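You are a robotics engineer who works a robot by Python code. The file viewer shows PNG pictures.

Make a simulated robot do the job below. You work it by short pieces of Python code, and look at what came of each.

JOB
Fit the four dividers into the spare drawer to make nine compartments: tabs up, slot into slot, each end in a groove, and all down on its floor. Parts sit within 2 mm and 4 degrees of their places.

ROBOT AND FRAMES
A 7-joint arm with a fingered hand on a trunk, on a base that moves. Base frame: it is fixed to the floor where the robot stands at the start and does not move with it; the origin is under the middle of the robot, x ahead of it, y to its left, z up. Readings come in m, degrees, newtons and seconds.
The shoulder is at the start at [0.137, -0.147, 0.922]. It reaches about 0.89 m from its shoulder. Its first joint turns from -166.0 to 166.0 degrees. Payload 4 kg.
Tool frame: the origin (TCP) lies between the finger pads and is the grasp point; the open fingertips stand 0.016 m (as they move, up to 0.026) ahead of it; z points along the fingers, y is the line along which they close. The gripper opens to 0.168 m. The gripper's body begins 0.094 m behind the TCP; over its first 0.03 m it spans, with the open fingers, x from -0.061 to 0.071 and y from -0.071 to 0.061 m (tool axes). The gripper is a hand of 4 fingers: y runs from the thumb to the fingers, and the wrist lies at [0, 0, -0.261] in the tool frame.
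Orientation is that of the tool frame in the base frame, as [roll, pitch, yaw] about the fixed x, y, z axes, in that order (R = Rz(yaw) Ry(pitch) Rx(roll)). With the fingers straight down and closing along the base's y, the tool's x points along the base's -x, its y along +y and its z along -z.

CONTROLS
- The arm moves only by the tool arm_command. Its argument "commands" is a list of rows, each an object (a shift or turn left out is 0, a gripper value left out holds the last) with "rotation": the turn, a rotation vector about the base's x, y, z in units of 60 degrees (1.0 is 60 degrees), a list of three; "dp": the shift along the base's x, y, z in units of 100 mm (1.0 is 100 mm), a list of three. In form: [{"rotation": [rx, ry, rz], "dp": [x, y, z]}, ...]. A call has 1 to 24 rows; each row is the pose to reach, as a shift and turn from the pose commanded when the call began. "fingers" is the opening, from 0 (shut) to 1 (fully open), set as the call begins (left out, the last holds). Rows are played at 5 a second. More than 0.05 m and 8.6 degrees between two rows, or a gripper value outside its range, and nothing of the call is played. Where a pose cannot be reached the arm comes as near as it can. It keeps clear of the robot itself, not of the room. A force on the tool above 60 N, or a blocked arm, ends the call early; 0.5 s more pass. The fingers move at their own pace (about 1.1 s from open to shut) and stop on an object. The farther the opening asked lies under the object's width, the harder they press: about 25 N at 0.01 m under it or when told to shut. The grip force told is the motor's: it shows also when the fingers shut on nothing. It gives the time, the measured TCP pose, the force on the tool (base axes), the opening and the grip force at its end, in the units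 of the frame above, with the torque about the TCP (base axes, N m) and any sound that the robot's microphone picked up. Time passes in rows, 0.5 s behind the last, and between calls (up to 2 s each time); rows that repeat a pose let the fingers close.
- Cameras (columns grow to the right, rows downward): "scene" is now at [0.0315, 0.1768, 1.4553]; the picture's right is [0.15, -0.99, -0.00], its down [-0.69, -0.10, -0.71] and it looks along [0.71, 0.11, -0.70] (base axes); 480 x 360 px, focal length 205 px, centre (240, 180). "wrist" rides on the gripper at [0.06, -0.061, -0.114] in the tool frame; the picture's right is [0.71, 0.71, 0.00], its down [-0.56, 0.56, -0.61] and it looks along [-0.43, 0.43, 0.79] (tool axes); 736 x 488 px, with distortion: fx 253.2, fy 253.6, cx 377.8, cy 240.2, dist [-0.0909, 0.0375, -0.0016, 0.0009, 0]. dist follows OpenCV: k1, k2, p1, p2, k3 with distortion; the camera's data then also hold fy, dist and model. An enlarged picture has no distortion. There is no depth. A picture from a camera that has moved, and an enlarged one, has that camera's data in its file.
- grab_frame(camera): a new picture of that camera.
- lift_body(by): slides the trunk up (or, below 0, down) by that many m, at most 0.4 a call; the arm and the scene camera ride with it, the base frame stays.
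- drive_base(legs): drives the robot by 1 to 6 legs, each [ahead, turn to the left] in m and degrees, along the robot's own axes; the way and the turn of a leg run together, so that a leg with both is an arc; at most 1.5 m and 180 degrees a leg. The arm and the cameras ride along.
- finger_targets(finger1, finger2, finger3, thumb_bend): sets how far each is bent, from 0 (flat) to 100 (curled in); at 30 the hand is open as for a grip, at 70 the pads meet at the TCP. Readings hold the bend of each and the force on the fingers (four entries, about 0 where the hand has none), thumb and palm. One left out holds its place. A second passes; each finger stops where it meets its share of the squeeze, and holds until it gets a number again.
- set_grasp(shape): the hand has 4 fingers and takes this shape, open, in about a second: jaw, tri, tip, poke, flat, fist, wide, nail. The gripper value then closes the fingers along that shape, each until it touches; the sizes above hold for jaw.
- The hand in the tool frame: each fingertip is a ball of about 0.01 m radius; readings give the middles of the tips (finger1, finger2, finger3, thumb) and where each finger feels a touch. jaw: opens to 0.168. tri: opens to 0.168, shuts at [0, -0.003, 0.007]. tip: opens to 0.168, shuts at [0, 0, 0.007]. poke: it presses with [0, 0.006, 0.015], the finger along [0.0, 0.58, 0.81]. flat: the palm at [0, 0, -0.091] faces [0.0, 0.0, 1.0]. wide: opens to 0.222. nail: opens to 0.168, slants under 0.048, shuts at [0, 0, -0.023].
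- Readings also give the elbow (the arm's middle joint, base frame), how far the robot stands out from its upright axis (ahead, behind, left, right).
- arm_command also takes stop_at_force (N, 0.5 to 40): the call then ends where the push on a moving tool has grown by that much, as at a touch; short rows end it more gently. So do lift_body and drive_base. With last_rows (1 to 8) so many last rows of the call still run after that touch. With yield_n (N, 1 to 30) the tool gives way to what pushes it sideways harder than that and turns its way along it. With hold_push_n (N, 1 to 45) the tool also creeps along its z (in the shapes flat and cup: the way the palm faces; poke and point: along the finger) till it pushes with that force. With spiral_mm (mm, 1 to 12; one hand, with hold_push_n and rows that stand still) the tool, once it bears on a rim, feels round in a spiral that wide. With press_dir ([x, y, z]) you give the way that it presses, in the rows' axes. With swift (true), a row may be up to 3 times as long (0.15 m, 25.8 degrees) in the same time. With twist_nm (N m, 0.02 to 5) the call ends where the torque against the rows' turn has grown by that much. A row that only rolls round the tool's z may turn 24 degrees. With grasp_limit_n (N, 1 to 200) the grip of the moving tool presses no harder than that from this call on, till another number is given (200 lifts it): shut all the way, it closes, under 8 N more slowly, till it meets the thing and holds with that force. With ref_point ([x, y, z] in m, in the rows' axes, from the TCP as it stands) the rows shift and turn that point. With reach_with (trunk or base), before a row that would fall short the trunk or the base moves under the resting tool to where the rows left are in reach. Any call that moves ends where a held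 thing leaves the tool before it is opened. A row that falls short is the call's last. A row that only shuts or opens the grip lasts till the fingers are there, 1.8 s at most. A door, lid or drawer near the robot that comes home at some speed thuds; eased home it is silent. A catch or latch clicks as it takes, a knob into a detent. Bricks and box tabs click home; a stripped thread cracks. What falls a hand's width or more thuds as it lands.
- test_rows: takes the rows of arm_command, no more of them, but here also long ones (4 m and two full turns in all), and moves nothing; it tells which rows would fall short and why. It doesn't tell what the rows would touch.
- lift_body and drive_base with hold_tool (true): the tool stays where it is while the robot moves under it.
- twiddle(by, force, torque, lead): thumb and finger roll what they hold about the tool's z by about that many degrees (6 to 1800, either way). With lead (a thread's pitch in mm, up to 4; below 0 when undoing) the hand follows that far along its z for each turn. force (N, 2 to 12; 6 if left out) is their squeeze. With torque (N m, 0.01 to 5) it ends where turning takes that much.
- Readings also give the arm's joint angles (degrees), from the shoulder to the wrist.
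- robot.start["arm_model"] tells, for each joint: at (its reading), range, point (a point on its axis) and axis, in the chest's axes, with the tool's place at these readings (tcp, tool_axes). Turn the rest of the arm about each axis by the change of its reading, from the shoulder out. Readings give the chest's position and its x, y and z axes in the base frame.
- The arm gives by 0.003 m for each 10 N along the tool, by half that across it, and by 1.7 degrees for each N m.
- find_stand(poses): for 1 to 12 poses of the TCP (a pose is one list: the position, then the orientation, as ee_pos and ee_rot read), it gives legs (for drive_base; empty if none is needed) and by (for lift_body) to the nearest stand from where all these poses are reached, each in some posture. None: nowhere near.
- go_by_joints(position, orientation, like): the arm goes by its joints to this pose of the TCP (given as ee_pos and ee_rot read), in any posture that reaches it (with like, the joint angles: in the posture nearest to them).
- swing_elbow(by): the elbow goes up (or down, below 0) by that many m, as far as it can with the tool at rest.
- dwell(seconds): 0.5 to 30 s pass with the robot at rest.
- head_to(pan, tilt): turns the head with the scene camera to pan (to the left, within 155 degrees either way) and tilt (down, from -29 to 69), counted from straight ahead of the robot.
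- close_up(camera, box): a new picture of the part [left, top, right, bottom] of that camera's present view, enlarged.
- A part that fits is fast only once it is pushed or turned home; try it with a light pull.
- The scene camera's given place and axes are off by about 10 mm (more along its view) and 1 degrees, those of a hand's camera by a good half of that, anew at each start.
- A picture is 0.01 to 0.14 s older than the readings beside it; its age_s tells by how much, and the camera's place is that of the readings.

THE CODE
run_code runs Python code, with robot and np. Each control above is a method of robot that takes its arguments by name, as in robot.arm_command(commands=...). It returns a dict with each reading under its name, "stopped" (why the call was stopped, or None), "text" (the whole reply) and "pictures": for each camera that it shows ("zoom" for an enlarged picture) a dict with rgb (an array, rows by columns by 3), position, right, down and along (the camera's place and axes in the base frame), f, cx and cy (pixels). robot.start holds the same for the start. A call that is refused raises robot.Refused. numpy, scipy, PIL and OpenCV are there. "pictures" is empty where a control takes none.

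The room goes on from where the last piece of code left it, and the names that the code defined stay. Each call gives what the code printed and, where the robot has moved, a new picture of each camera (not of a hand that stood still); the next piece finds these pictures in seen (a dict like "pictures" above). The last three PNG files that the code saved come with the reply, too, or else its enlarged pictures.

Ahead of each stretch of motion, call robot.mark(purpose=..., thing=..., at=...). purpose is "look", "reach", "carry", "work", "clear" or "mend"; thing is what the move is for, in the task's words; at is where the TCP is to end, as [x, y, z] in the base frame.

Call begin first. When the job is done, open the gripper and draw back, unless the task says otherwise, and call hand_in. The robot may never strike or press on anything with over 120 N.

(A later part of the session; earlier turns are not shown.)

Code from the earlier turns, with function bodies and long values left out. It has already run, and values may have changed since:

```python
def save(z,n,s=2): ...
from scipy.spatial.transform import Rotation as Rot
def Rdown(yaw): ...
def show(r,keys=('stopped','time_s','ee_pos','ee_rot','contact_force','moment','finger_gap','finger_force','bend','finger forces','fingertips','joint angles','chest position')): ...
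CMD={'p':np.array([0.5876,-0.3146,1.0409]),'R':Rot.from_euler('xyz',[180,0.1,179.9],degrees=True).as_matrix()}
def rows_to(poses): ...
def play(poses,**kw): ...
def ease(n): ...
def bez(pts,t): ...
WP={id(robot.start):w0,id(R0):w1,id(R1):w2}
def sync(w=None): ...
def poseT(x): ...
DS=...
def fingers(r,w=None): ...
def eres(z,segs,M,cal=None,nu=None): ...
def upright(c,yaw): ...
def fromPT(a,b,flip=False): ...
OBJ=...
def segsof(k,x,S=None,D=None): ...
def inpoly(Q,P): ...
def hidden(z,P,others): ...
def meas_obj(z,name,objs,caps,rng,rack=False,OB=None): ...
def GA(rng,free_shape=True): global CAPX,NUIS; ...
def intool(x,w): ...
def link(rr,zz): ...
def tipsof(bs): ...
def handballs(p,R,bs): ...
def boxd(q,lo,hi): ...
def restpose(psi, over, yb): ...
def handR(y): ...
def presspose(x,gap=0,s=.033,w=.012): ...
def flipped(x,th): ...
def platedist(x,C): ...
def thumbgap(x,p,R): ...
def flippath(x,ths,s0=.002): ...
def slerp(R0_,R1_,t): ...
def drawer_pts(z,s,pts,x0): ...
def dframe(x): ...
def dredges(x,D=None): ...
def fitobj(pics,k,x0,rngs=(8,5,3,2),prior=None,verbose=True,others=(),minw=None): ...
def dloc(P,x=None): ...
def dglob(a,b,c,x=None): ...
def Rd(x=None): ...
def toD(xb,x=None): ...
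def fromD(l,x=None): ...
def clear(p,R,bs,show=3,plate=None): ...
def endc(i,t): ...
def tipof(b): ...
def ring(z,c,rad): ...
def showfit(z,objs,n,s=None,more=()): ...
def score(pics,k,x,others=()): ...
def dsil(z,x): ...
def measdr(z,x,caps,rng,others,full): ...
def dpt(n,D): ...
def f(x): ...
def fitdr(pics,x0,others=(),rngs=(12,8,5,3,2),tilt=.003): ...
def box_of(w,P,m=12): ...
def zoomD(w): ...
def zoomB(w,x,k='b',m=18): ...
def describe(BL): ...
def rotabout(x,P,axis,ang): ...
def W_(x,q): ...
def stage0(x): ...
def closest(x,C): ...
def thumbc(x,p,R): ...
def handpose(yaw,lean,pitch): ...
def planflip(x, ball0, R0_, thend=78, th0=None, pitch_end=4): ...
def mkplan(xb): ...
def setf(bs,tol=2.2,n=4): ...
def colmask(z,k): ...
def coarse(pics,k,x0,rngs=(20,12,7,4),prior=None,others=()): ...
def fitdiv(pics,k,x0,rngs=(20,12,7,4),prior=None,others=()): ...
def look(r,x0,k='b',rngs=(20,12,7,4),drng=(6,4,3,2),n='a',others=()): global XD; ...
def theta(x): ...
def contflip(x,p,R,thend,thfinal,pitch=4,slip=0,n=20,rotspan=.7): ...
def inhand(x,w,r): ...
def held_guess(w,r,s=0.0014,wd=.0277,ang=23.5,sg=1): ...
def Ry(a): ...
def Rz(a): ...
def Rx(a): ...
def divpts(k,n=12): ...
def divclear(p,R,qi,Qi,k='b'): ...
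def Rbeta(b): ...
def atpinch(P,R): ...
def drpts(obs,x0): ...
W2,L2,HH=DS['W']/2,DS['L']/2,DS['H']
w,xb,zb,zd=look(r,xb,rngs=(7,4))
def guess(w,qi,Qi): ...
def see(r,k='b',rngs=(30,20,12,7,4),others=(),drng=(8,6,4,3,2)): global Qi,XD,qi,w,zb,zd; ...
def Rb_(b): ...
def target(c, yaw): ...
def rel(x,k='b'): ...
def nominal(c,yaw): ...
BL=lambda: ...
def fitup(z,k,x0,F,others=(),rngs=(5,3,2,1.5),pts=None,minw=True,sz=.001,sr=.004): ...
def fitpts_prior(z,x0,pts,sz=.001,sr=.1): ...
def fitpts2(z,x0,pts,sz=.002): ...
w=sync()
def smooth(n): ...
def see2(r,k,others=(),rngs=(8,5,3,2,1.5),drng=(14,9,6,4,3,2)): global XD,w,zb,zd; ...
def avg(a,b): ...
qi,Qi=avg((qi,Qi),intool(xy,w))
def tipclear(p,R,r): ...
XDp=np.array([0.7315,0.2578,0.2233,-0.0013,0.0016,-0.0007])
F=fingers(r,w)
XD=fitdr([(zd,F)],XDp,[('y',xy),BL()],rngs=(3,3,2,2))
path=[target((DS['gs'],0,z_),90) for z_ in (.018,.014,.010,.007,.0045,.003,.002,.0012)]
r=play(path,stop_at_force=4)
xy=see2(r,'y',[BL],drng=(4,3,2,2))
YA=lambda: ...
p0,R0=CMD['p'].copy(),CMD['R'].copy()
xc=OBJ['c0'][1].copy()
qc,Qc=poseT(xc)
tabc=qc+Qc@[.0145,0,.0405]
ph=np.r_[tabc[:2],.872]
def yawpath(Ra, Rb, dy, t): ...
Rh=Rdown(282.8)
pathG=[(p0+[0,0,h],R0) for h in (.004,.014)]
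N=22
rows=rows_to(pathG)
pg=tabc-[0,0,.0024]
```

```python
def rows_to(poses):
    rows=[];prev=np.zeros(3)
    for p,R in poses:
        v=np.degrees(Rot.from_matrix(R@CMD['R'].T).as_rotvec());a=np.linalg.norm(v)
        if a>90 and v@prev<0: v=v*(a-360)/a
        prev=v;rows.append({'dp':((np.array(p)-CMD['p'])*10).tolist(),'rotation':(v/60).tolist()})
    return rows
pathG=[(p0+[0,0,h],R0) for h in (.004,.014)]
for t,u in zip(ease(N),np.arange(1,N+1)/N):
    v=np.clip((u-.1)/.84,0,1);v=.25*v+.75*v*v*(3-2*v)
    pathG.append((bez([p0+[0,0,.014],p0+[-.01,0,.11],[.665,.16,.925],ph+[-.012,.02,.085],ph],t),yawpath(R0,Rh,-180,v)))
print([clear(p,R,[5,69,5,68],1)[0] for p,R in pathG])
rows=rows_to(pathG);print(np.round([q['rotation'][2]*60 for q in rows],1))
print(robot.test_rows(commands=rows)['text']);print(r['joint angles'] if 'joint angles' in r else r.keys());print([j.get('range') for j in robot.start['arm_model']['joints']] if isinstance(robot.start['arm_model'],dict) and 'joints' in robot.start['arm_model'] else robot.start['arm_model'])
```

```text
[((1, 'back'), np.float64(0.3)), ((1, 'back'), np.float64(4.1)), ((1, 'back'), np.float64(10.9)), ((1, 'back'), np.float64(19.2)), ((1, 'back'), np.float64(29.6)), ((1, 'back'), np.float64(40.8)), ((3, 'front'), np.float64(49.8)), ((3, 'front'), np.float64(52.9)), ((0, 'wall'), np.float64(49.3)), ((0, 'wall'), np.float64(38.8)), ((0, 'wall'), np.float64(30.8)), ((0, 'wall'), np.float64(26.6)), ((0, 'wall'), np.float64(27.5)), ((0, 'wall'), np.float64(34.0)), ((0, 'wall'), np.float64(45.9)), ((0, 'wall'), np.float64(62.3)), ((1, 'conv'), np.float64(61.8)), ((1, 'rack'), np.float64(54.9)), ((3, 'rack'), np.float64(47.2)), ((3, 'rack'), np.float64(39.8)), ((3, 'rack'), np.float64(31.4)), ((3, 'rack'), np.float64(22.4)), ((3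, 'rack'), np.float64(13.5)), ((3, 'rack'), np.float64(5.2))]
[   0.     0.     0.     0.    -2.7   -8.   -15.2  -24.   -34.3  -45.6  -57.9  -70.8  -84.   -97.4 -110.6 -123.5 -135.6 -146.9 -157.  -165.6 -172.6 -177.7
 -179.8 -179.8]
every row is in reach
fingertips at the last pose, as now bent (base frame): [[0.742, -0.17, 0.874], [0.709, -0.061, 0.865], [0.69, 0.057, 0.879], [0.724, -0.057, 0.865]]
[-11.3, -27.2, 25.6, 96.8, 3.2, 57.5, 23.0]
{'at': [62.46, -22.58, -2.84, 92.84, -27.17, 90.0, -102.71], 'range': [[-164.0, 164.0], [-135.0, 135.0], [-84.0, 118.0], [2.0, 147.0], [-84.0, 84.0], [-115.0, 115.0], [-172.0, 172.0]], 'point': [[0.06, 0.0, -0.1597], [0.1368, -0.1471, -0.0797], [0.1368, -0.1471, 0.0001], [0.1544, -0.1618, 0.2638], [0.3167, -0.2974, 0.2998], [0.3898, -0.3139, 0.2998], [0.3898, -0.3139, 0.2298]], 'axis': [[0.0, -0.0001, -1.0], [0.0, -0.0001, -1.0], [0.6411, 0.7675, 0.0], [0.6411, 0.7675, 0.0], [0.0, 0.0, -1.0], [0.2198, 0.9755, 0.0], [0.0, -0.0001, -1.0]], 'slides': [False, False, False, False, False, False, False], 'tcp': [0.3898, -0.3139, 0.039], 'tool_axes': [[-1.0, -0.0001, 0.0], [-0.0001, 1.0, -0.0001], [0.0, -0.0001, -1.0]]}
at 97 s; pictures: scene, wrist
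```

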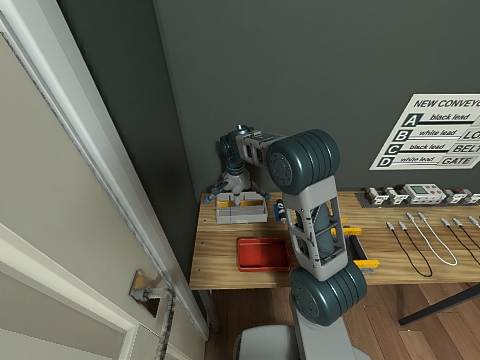

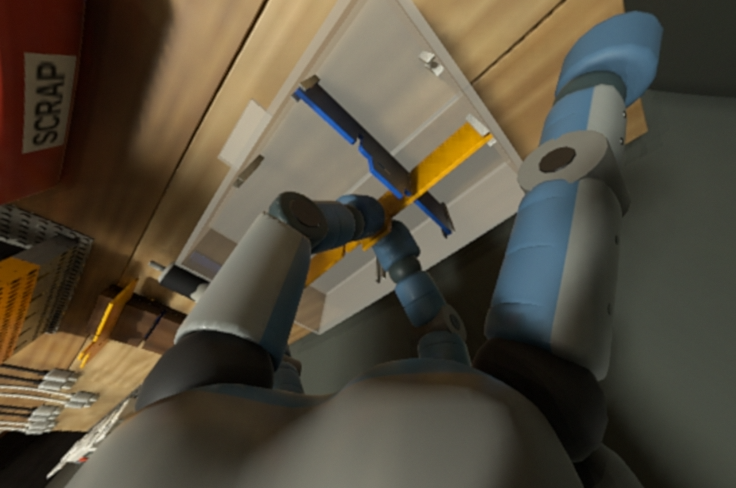

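```python
robot.mark(purpose='clear',thing='rear yellow long divider',at=(p0+[0,0,.03]).tolist())
r=play([(p0,R0)]*2,fingers=.037);show(r,('stopped','shape','bend','fingertips','finger forces','finger_gap'))
ph[2]=.875
pathG=[(p0+[0,0,h],R0) for h in (.004,.014)]
for t,u in zip(ease(N),np.arange(1,N+1)/N):
    v=np.clip((u-.1)/.84,0,1);v=.25*v+.75*v*v*(3-2*v)
    pathG.append((bez([p0+[0,0,.014],p0+[-.01,0,.11],[.665,.16,.925],ph+[-.012,.02,.085],ph],t),yawpath(R0,Rh,-180,v)))
if max(r['finger forces'])<.6 and r['bend'][0]<15 and r['bend'][2]<12:
    robot.mark(purpose='reach',thing='front yellow long divider, by its tab',at=ph.tolist())
    r=play(pathG,swift=True);show(r,('stopped','bend','fingertips','finger forces','contact_force','joint angles'))
    w=sync();WP[id(r)]=w;F=fingers(r,w);za=zoomB(w,xc,'y');showfit(za,[('y',xc)],'a')
    s=robot.grab_frame(camera='scene')['pictures']['scene'];zs=zoomD(s);save(zs,'b',2)
```

```text
stopped None
shape tip
bend [12.0, 70.0, 9.0, 69.0]
fingertips [[0.1154, -0.0001, -0.0044], [0.0002, 0.0114, 0.0057], [-0.1187, 0.0004, -0.0076], [0.0002, -0.0108, 0.0057]]
finger forces [0.0, 0.0, 0.0, 0.0, 0.1, 0.0]
finger_gap 0.0042
EXTRA ['mean force: [-0.09, -0.22, 0.69]', "joints allow a turn about the tool's z of: [160.0, -200.0]"]
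stopped None
bend [5.0, 68.0, 4.0, 68.0]
fingertips [[0.1241, -0.0003, -0.0111], [-0.0007, 0.0132, 0.0076], [-0.1252, 0.0004, -0.0127], [-0.0001, -0.0116, 0.0059]]
finger forces [0.0, 0.1, 0.0, 0.0, 0.0, 0.1]
contact_force [0.2, 0.0, -0.3]
joint angles [-1.2, 13.3, 1.8, 121.9, -0.3, 56.8, 155.0]
EXTRA ["joints allow a turn about the tool's z of: [20.0, -350.0]"]
tool [ 0.716  -0.0582  0.8736] [179.7    0.25 -76.92]
at 103 s; pictures: scene, wrist, a.png, b.png
```

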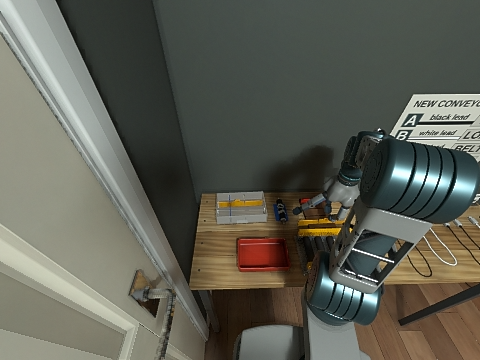

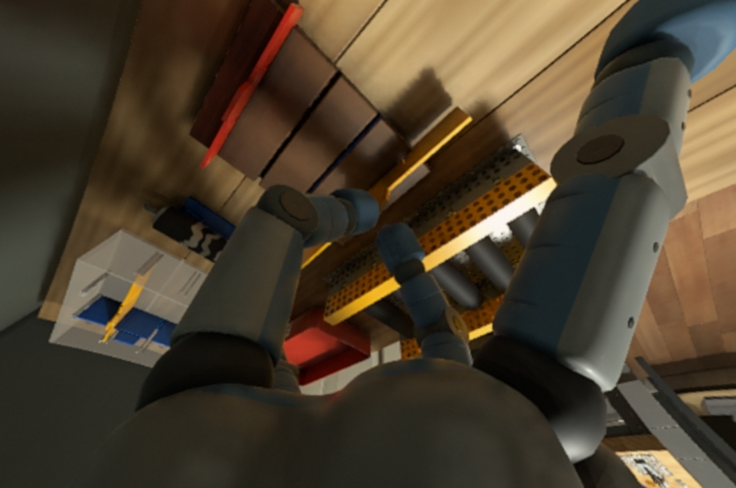

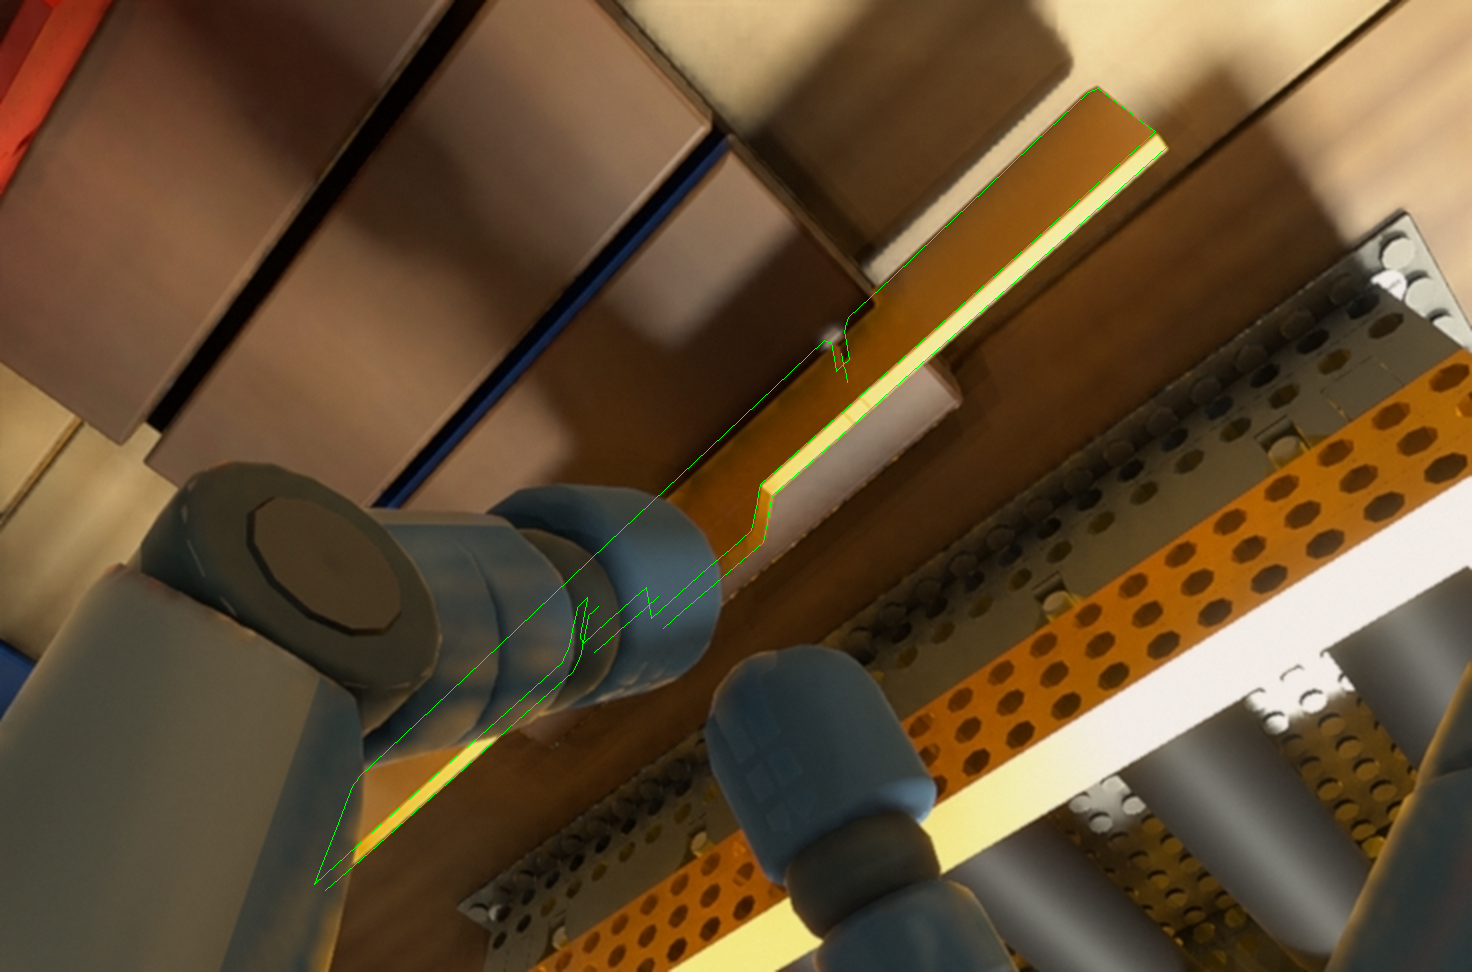

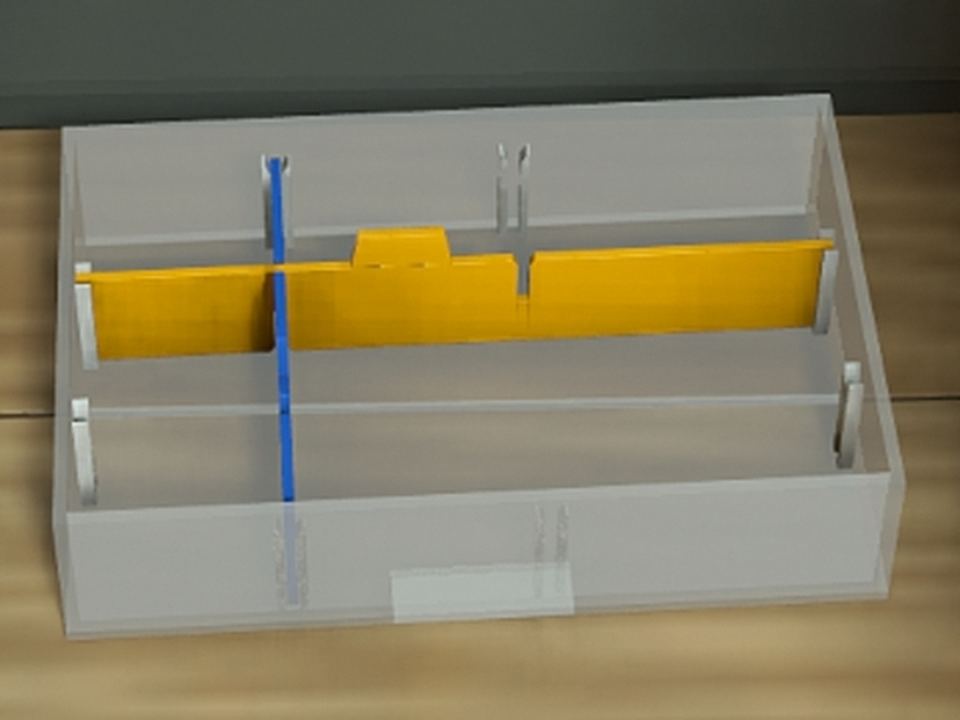

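```python
xc2=fitup(za,'y',xc,F,rngs=(4,3,2,1.5),sr=.02);print(xc2,theta(xc2))
p0,R0=CMD['p'].copy(),CMD['R'].copy()
qc,Qc=poseT(xc2);pg=qc+Qc@[.0135,0,.0376];Rg=Rdown(np.degrees(xc2[5]));print(pg,p0)
zz=[.871,.866,.861,.856,.851,.847,.8445,pg[2]]
path=[(np.r_[(p0+(pg-p0)*min(1,(i+1)/3))[:2],z_],slerp(R0,Rg,min(1,(i+1)/3))) for i,z_ in enumerate(zz)]
robot.mark(purpose='reach',thing='front yellow long divider, by its tab',at=pg.tolist())
r=play(path,stop_at_force=3);show(r,('stopped','bend','fingertips','finger forces','contact_force','finger_gap'))
w=sync();WP[id(r)]=w;F=fingers(r,w);za=zoomB(w,xc2,'y')
xc3=fitup(za,'y',xc2,F,rngs=(8,5,3,2),sr=.02);print(xc3,theta(xc3));inhand(xc3,w,r);showfit(za,[('y',xc3)],'a')
```

```text
fit y [(74, 0.06)] sd [0.0003 0.0002 0.0003 0.0059 0.0047 0.0018]
[ 0.7131 -0.045   0.8053 -0.001   0.0008 -1.3486] 89.93502858933161
[ 0.7161 -0.0582  0.8429] [ 0.716  -0.0582  0.8736]
stopped None
bend [5.0, 68.0, 4.0, 68.0]
fingertips [[0.1241, -0.0003, -0.0111], [-0.0007, 0.0132, 0.0076], [-0.1252, 0.0004, -0.0127], [-0.0001, -0.0116, 0.0059]]
finger forces [0.1, 0.1, 0.1, 0.0, 0.1, 0.0]
contact_force [0.1, -0.3, -0.3]
finger_gap 0.0063
EXTRA ["joints allow a turn about the tool's z of: [20.0, -350.0]"]
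tool [ 0.7161 -0.0569  0.8435] [-179.93   -0.13  -77.44]
fit y [(126, 0.11)] sd [0.0002 0.0001 0.0004 0.0052 0.0042 0.0008]
[ 0.7129 -0.044   0.806   0.0015 -0.0012 -1.347 ] 90.10432681664804
pinch point on divider [ 0.0128 -0.0005  0.0308] | length axis in tool [ 1.     -0.0046  0.0022] normal in tool [-0.0046 -1.     -0.0006]
at 105 s; pictures: scene, wrist, a.png
```

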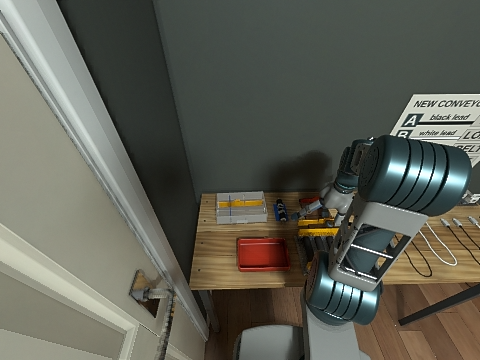

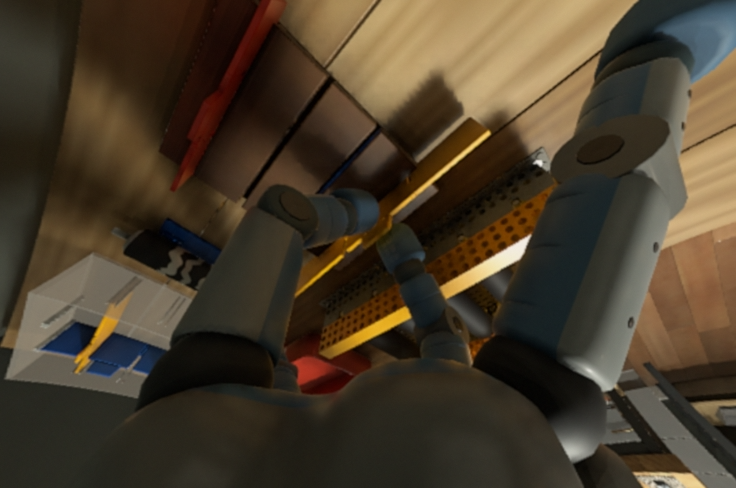

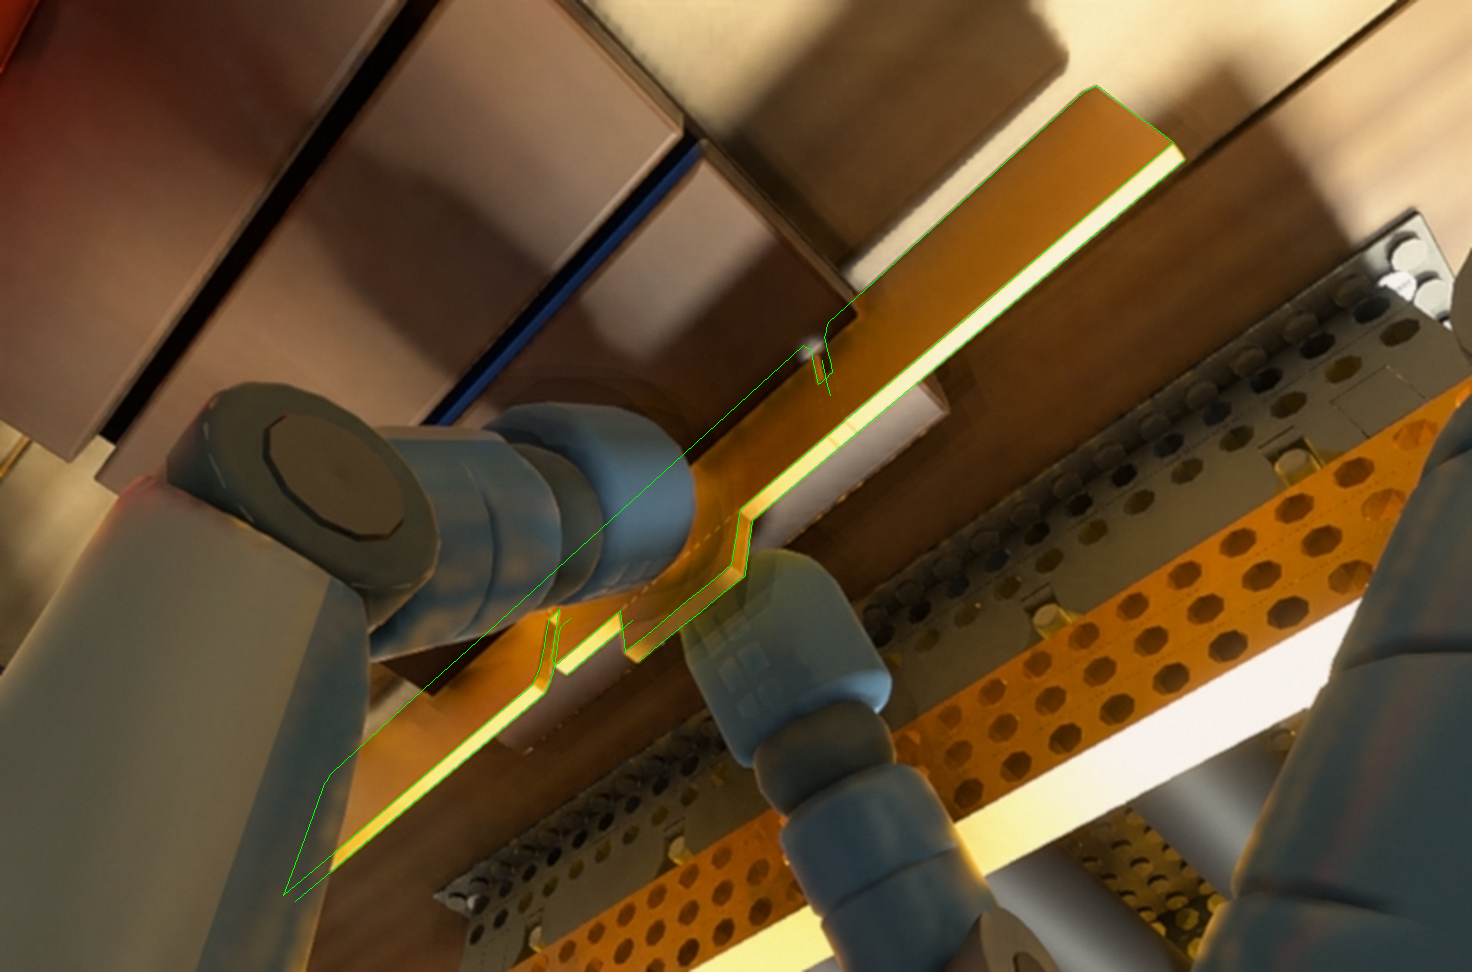

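```python
p0,R0=CMD['p'].copy(),CMD['R'].copy();qi,Qi=intool(xc3,w)
r=play([(p0,R0)]*2,fingers=0,grasp_limit_n=14);show(r,('stopped','bend','fingertips','finger forces','finger_gap'))
r=robot.finger_targets(finger1=5,finger3=4);show(r,('bend','fingertips','finger forces','finger_force'))
ff=r['finger forces']
if ff[1]>7 and ff[4]>7:
    path=[(p0+[0,0,h],R0) for h in (.002,.006,.012,.019,.025,.028)]
    robot.mark(purpose='carry',thing='front yellow long divider out of the rack',at=path[-1][0].tolist())
    r=play(path);show(r,('stopped','bend','fingertips','finger forces','contact_force'))
w=sync();WP[id(r)]=w;F=fingers(r,w);x0=guess(w,qi,Qi);za=zoomB(w,x0,'y')
xc4=fitdiv([(za,F)],'y',x0,rngs=(14,9,6,4));print(xc4,theta(xc4));inhand(xc4,w,r);showfit(za,[('y',xc4)],'a')
```

```text
stopped None
bend [17.0, 71.0, 17.0, 71.0]
fingertips [[0.1103, -0.0002, -0.0021], [0.0002, 0.0077, 0.0062], [-0.1106, -0.0002, -0.0021], [0.0005, -0.0074, 0.0064]]
finger forces [0.1, 12.9, 0.0, 0.0, 12.6, 0.0]
finger_gap 0.0003
EXTRA ['mean force: [-0.1, 0.09, -0.04]', 'touch: [-, [0.0003, 0.001, 0.0064], -, [0.0001, -0.0005, 0.0063]]', "joints allow a turn about the tool's z of: [20.0, -350.0]"]
bend [11.0, 71.0, 8.0, 70.0]
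fingertips [[0.1166, 0.0004, -0.007], [0.0002, 0.0077, 0.0062], [-0.121, 0.0, -0.0103], [0.0005, -0.0074, 0.0064]]
finger forces [0.0, 13.1, 0.0, 0.1, 13.0, 0.0]
finger_force 13.2
EXTRA ['mean force: [-0.09, -0.19, 0.2]', 'touch: [-, [0.0002, 0.0009, 0.0067], -, [0.0002, -0.0001, 0.0059]]']
stopped None
bend [11.0, 71.0, 7.0, 70.0]
fingertips [[0.1177, -0.0002, -0.0076], [0.0002, 0.0077, 0.0062], [-0.1217, 0.0005, -0.0106], [0.0005, -0.0074, 0.0064]]
finger forces [0.1, 13.0, 0.1, 0.0, 13.1, 0.0]
contact_force [-0.8, 0.4, 0.0]
EXTRA ['touch: [-, [-0.0003, 0.0013, 0.0063], -, [0.0007, -0.0012, 0.0059]]', "joints allow a turn about the tool's z of: [20.0, -350.0]"]
tool [ 0.7142 -0.0588  0.871 ] [-179.78   -0.35  -77.46]
fit y [(138, 0.15)] sd [0.0003 0.0002 0.0006 0.0071 0.008  0.0047]
[ 0.712  -0.0466  0.8341 -0.0021 -0.0396 -1.3448] 91.22281895460159
pinch point on divider [ 0.0137 -0.0001  0.0302] | length axis in tool [ 0.9997 -0.0066 -0.0238] normal in tool [-0.007  -0.9998 -0.0176]
at 109 s; pictures: scene, wrist, a.png
```

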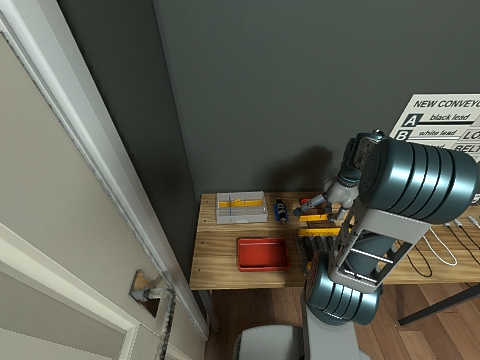

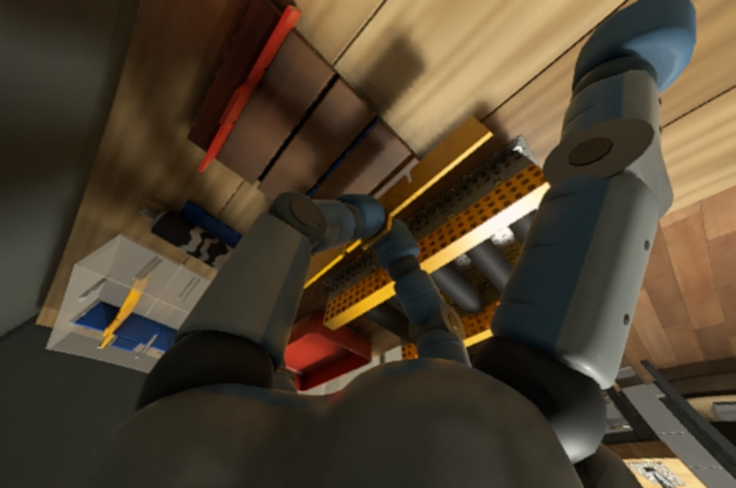

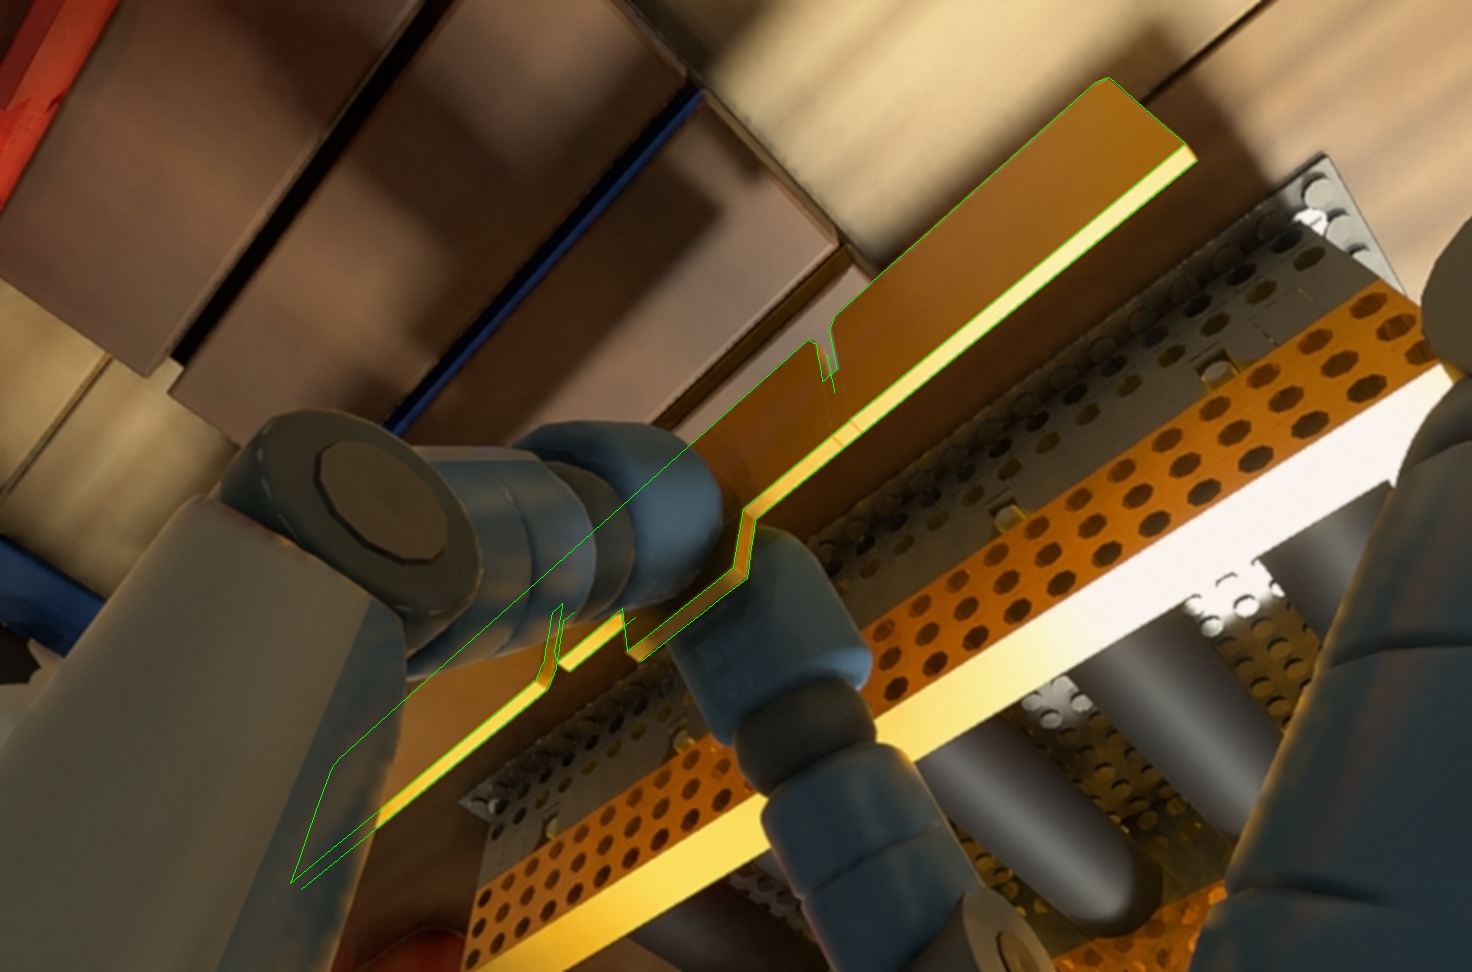

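```python
qi,Qi=intool(xc4,w);p0,R0=CMD['p'].copy(),CMD['R'].copy()
p1,R1=target((-DS['gs'],0,.051),90)
def envclear(p,R,k):
    P=p+(qi+divpts(k)@Qi.T)@R.T;o={}
    bx=lambda a,b:np.linalg.norm(np.maximum(np.maximum(np.array(a)-P,P-np.array(b)),0),axis=1).min()
    o['roller']=bx([.68,.075,.8],[.80,.13,.836]);o['red']=bx([.80,-.085,.8],[.83,.035,.846])
    o['conv']=min(boxd(c,[.53,-.19,.8],[.646+.19*(.046-c[1]),.047,.855]) for c in P[::3])
    Pd=dloc(P);o['drawer']=np.linalg.norm(np.maximum(np.maximum(np.array([-W2,-L2,0])-Pd,Pd-np.array([W2,L2,HH])),0),axis=1).min()
    return min(((round(float(v)*1000,1),n) for n,v in o.items()))
N=24;path=[]
for t,u in zip(ease(N),np.arange(1,N+1)/N):
    v=np.clip((u-.13)/.8,0,1);v=.3*v+.7*v*v*(3-2*v)
    path.append((bez([p0,p0+[0,0,.11],[.69,.08,.915],p1+[-.004,-.05,.035],p1],t),yawpath(R0,R1,180,v)))
for p,R in path: print(p,envclear(p,R,'y'),clear(p,R,[11,70,7,70],1))
rows=rows_to(path);T=robot.test_rows(commands=rows)['text'];print(T[:30],np.round(np.diff([q['rotation'][2]*60 for q in rows]),1))
if T.startswith('every') and min(envclear(p,R,'y')[0] for p,R in path)>6 and min(clear(p,R,[11,70,7,70],1)[0][1] for p,R in path)>8:
    robot.mark(purpose='carry',thing='front yellow long divider to the front grooves',at=p1.tolist())
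    r=play(path,swift=True);show(r,('stopped','bend','fingertips','finger forces','contact_force','joint angles'))
    XDp=XD.copy();xy=see2(r,'y',[BL,YA],drng=(6,4,3,2))
```

```text
[ 0.7141 -0.0584  0.8807] (34.4, 'roller') [((3, 'rack'), np.float64(14.8))]
[ 0.7138 -0.0567  0.891 ] (36.3, 'roller') [((3, 'rack'), np.float64(25.1))]
[ 0.7133 -0.0533  0.9011] (39.4, 'roller') [((3, 'rack'), np.float64(35.2))]
[ 0.7125 -0.0477  0.9103] (43.1, 'conv') [((3, 'rack'), np.float64(44.4))]
[ 0.7114 -0.0397  0.9183] (39.5, 'conv') [((3, 'rack'), np.float64(52.3))]
[ 0.7101 -0.0291  0.9246] (37.5, 'conv') [((3, 'rack'), np.float64(58.6))]
[ 0.7086 -0.0158  0.9291] (37.9, 'conv') [((3, 'rack'), np.float64(63.1))]
[0.707  0.     0.9319] (39.4, 'conv') [((1, 'rack'), np.float64(66.9))]
[0.7055 0.0181 0.9331] (40.9, 'conv') [((4, 'wall'), np.float64(71.5))]
[0.7041 0.0382 0.9328] (42.3, 'conv') [((0, 'wall'), np.float64(65.2))]
[0.7029 0.0597 0.9315] (44.7, 'conv') [((0, 'wall'), np.float64(51.4))]
[0.702  0.0822 0.9292] (46.3, 'conv') [((0, 'wall'), np.float64(42.0))]
[0.7014 0.105  0.9265] (45.4, 'conv') [((0, 'wall'), np.float64(37.9))]
[0.7012 0.1277 0.9233] (44.1, 'drawer') [((0, 'wall'), np.float64(39.1))]
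[0.7013 0.1497 0.92  ] (39.5, 'drawer') [((0, 'wall'), np.float64(45.3))]
[0.7017 0.1704 0.9166] (35.8, 'drawer') [((3, 'front'), np.float64(52.3))]
[0.7024 0.1896 0.9131] (32.2, 'drawer') [((3, 'front'), np.float64(48.8))]
[0.7032 0.2068 0.9096] (28.7, 'drawer') [((3, 'front'), np.float64(45.4))]
[0.704 0.222 0.906] (25.1, 'drawer') [((3, 'front'), np.float64(42.2))]
[0.7049 0.2349 0.9024] (21.5, 'drawer') [((3, 'front'), np.float64(39.2))]
[0.7057 0.2456 0.8988] (17.9, 'drawer') [((3, 'front'), np.float64(36.4))]
[0.7064 0.2542 0.8952] (14.3, 'drawer') [((3, 'front'), np.float64(33.8))]
[0.7069 0.2609 0.8917] (10.9, 'drawer') [((3, 'front'), np.float64(31.5))]
[0.7073 0.2658 0.8886] (7.7, 'drawer') [((3, 'front'), np.float64(29.3))]
every row is in reach
fingerti [ 0.   0.   3.2  5.4  7.1  8.5  9.7 10.7 11.5 12.1 12.5 12.6 12.6 12.3 11.8 11.1 10.2  9.1  7.7  6.2  4.4  1.   0. ]
stopped None
bend [11.0, 71.0, 7.0, 70.0]
fingertips [[0.1177, -0.0002, -0.0076], [0.0002, 0.0077, 0.0062], [-0.1217, 0.0005, -0.0106], [0.0005, -0.0074, 0.0064]]
finger forces [0.1, 13.0, 0.0, 0.0, 13.0, 0.0]
contact_force [-0.4, 0.7, 0.1]
joint angles [-10.3, -31.2, 14.3, 102.7, 4.5, 62.7, 25.1]
EXTRA ['touch: [-, [-0.0005, 0.0013, 0.0052], -, [0.0004, -0.001, 0.0061]]', "joints allow a turn about the tool's z of: [160.0, -200.0]"]
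tool [0.7087 0.265  0.8892] [178.71   1.74 102.36]
fit y [(138, 0.29)] sd [0.0002 0.0001 0.0005 0.0077 0.0068 0.0044]
drawer [(140, 0.11)] [ 0.73    0.2578  0.2237  0.001   0.0021 -0.0002] 12.82
pinch point on divider [ 0.0137 -0.0004  0.0299] | length axis in tool [ 0.9998 -0.0029 -0.0182] normal in tool [-0.0031 -1.     -0.0066]
ends bottom [-18.47  87.7   50.  ] [-19.3  -91.65  52.56] top [-18.92  88.13  79.55] [-19.74 -91.23  82.12] | slope -0.82 roll -0.86
ends bottom [-18.78  87.86  50.06] [-18.92 -91.51  51.63] top [-18.9   88.12  79.62] [-19.04 -91.25  81.19] | slope -0.50 roll -0.23
at 114 s; pictures: scene, wrist, b.png, a.png
```

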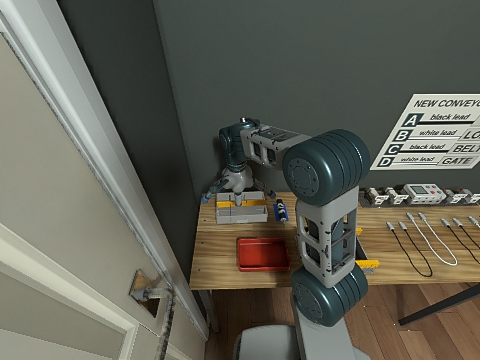

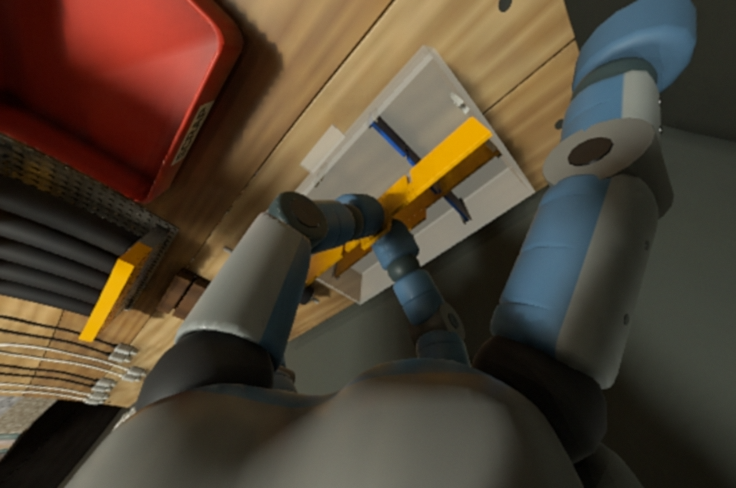

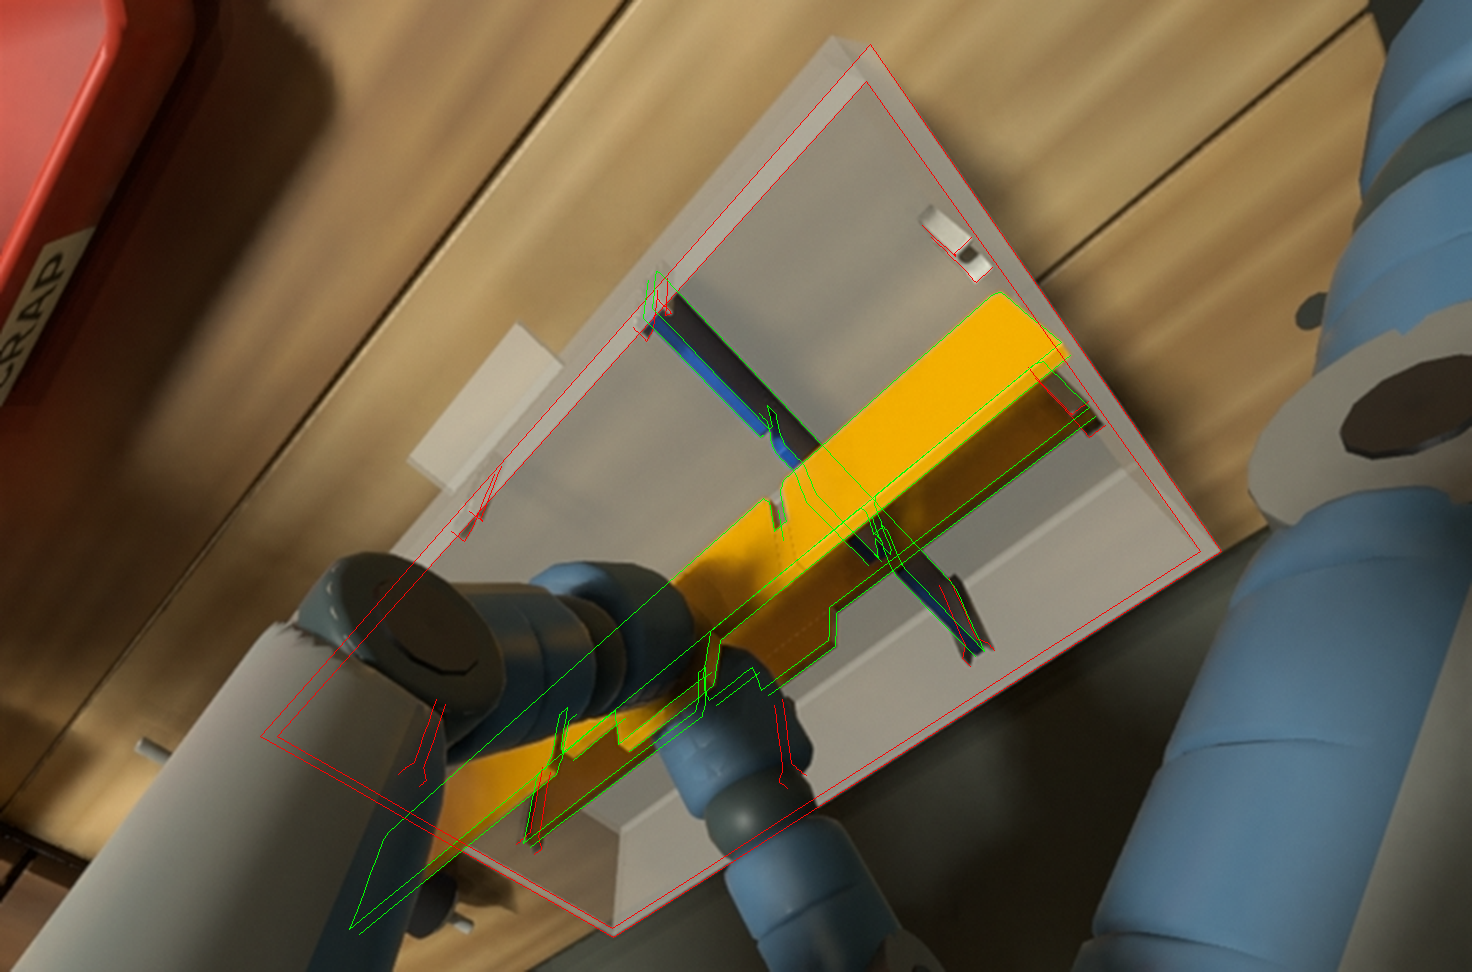

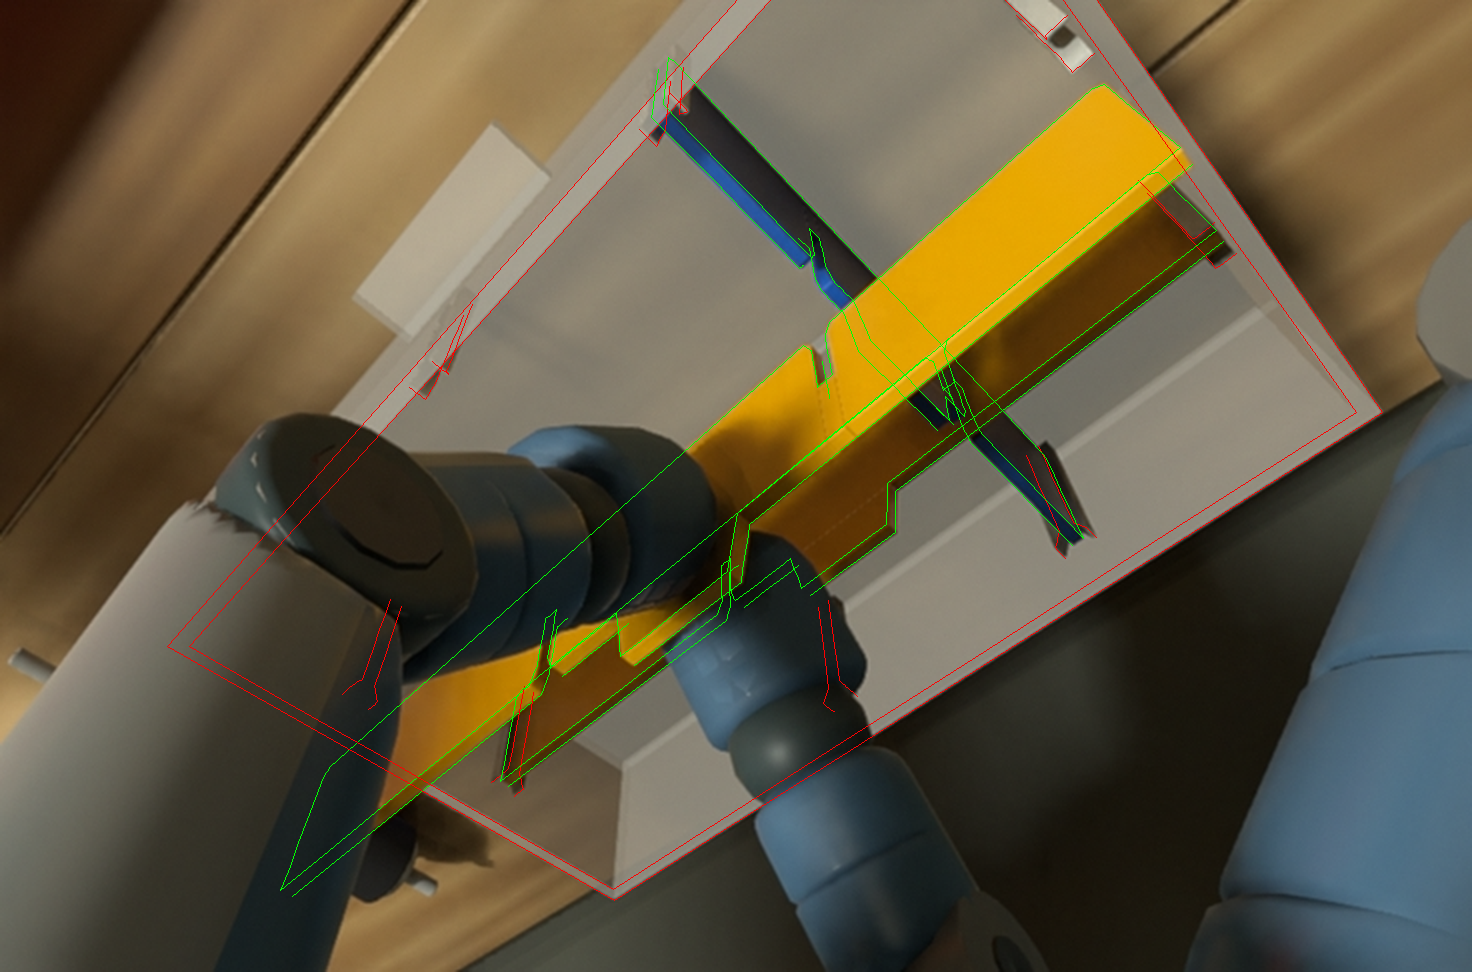

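```python
qi,Qi=avg((qi,Qi),intool(xy,w));p0,R0=CMD['p'].copy(),CMD['R'].copy()
p1,R1=target((-DS['gs'],0,.046),90)
path=[(p0+(p1-p0)*t,slerp(R0,R1,t)) for t in (.45,.85,1)]
robot.mark(purpose='carry',thing='front yellow long divider down into its grooves',at=target((-DS['gs'],0,.0025),90)[0].tolist())
r=play(path,stop_at_force=3);show(r,('stopped','finger forces','contact_force'))
xy=see2(r,'y',[BL,YA],drng=(5,4,3,2))
```

```text
stopped None
finger forces [0.1, 12.9, 0.1, 0.0, 12.9, 0.0]
contact_force [-0.5, 0.9, -0.2]
EXTRA ['touch: [-, [0.0005, 0.0012, 0.0061], -, [0.0001, -0.0011, 0.0059]]', "joints allow a turn about the tool's z of: [160.0, -200.0]"]
tool [0.7097 0.2676 0.8829] [179.23   1.08 102.43]
fit y [(139, 0.29)] sd [0.0002 0.0001 0.0005 0.0077 0.0066 0.0042]
drawer [(132, 0.1)] [ 0.7312  0.2584  0.2255 -0.0006  0.0037  0.0004] 12.92
pinch point on divider [ 0.0136 -0.0005  0.0297] | length axis in tool [ 0.9999 -0.0016 -0.0148] normal in tool [-0.0017 -1.     -0.0061]
ends bottom [-18.5   90.16  45.91] [-19.71 -89.21  47.28] top [-18.7   90.39  75.47] [-19.91 -88.98  76.84] | slope -0.44 roll -0.39
ends bottom [-18.68  90.25  46.05] [-19.3  -89.12  46.33] top [-18.7   90.3   75.61] [-19.32 -89.08  75.89] | slope -0.09 roll -0.05
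at 115 s; pictures: scene, wrist, b.png, a.png
```

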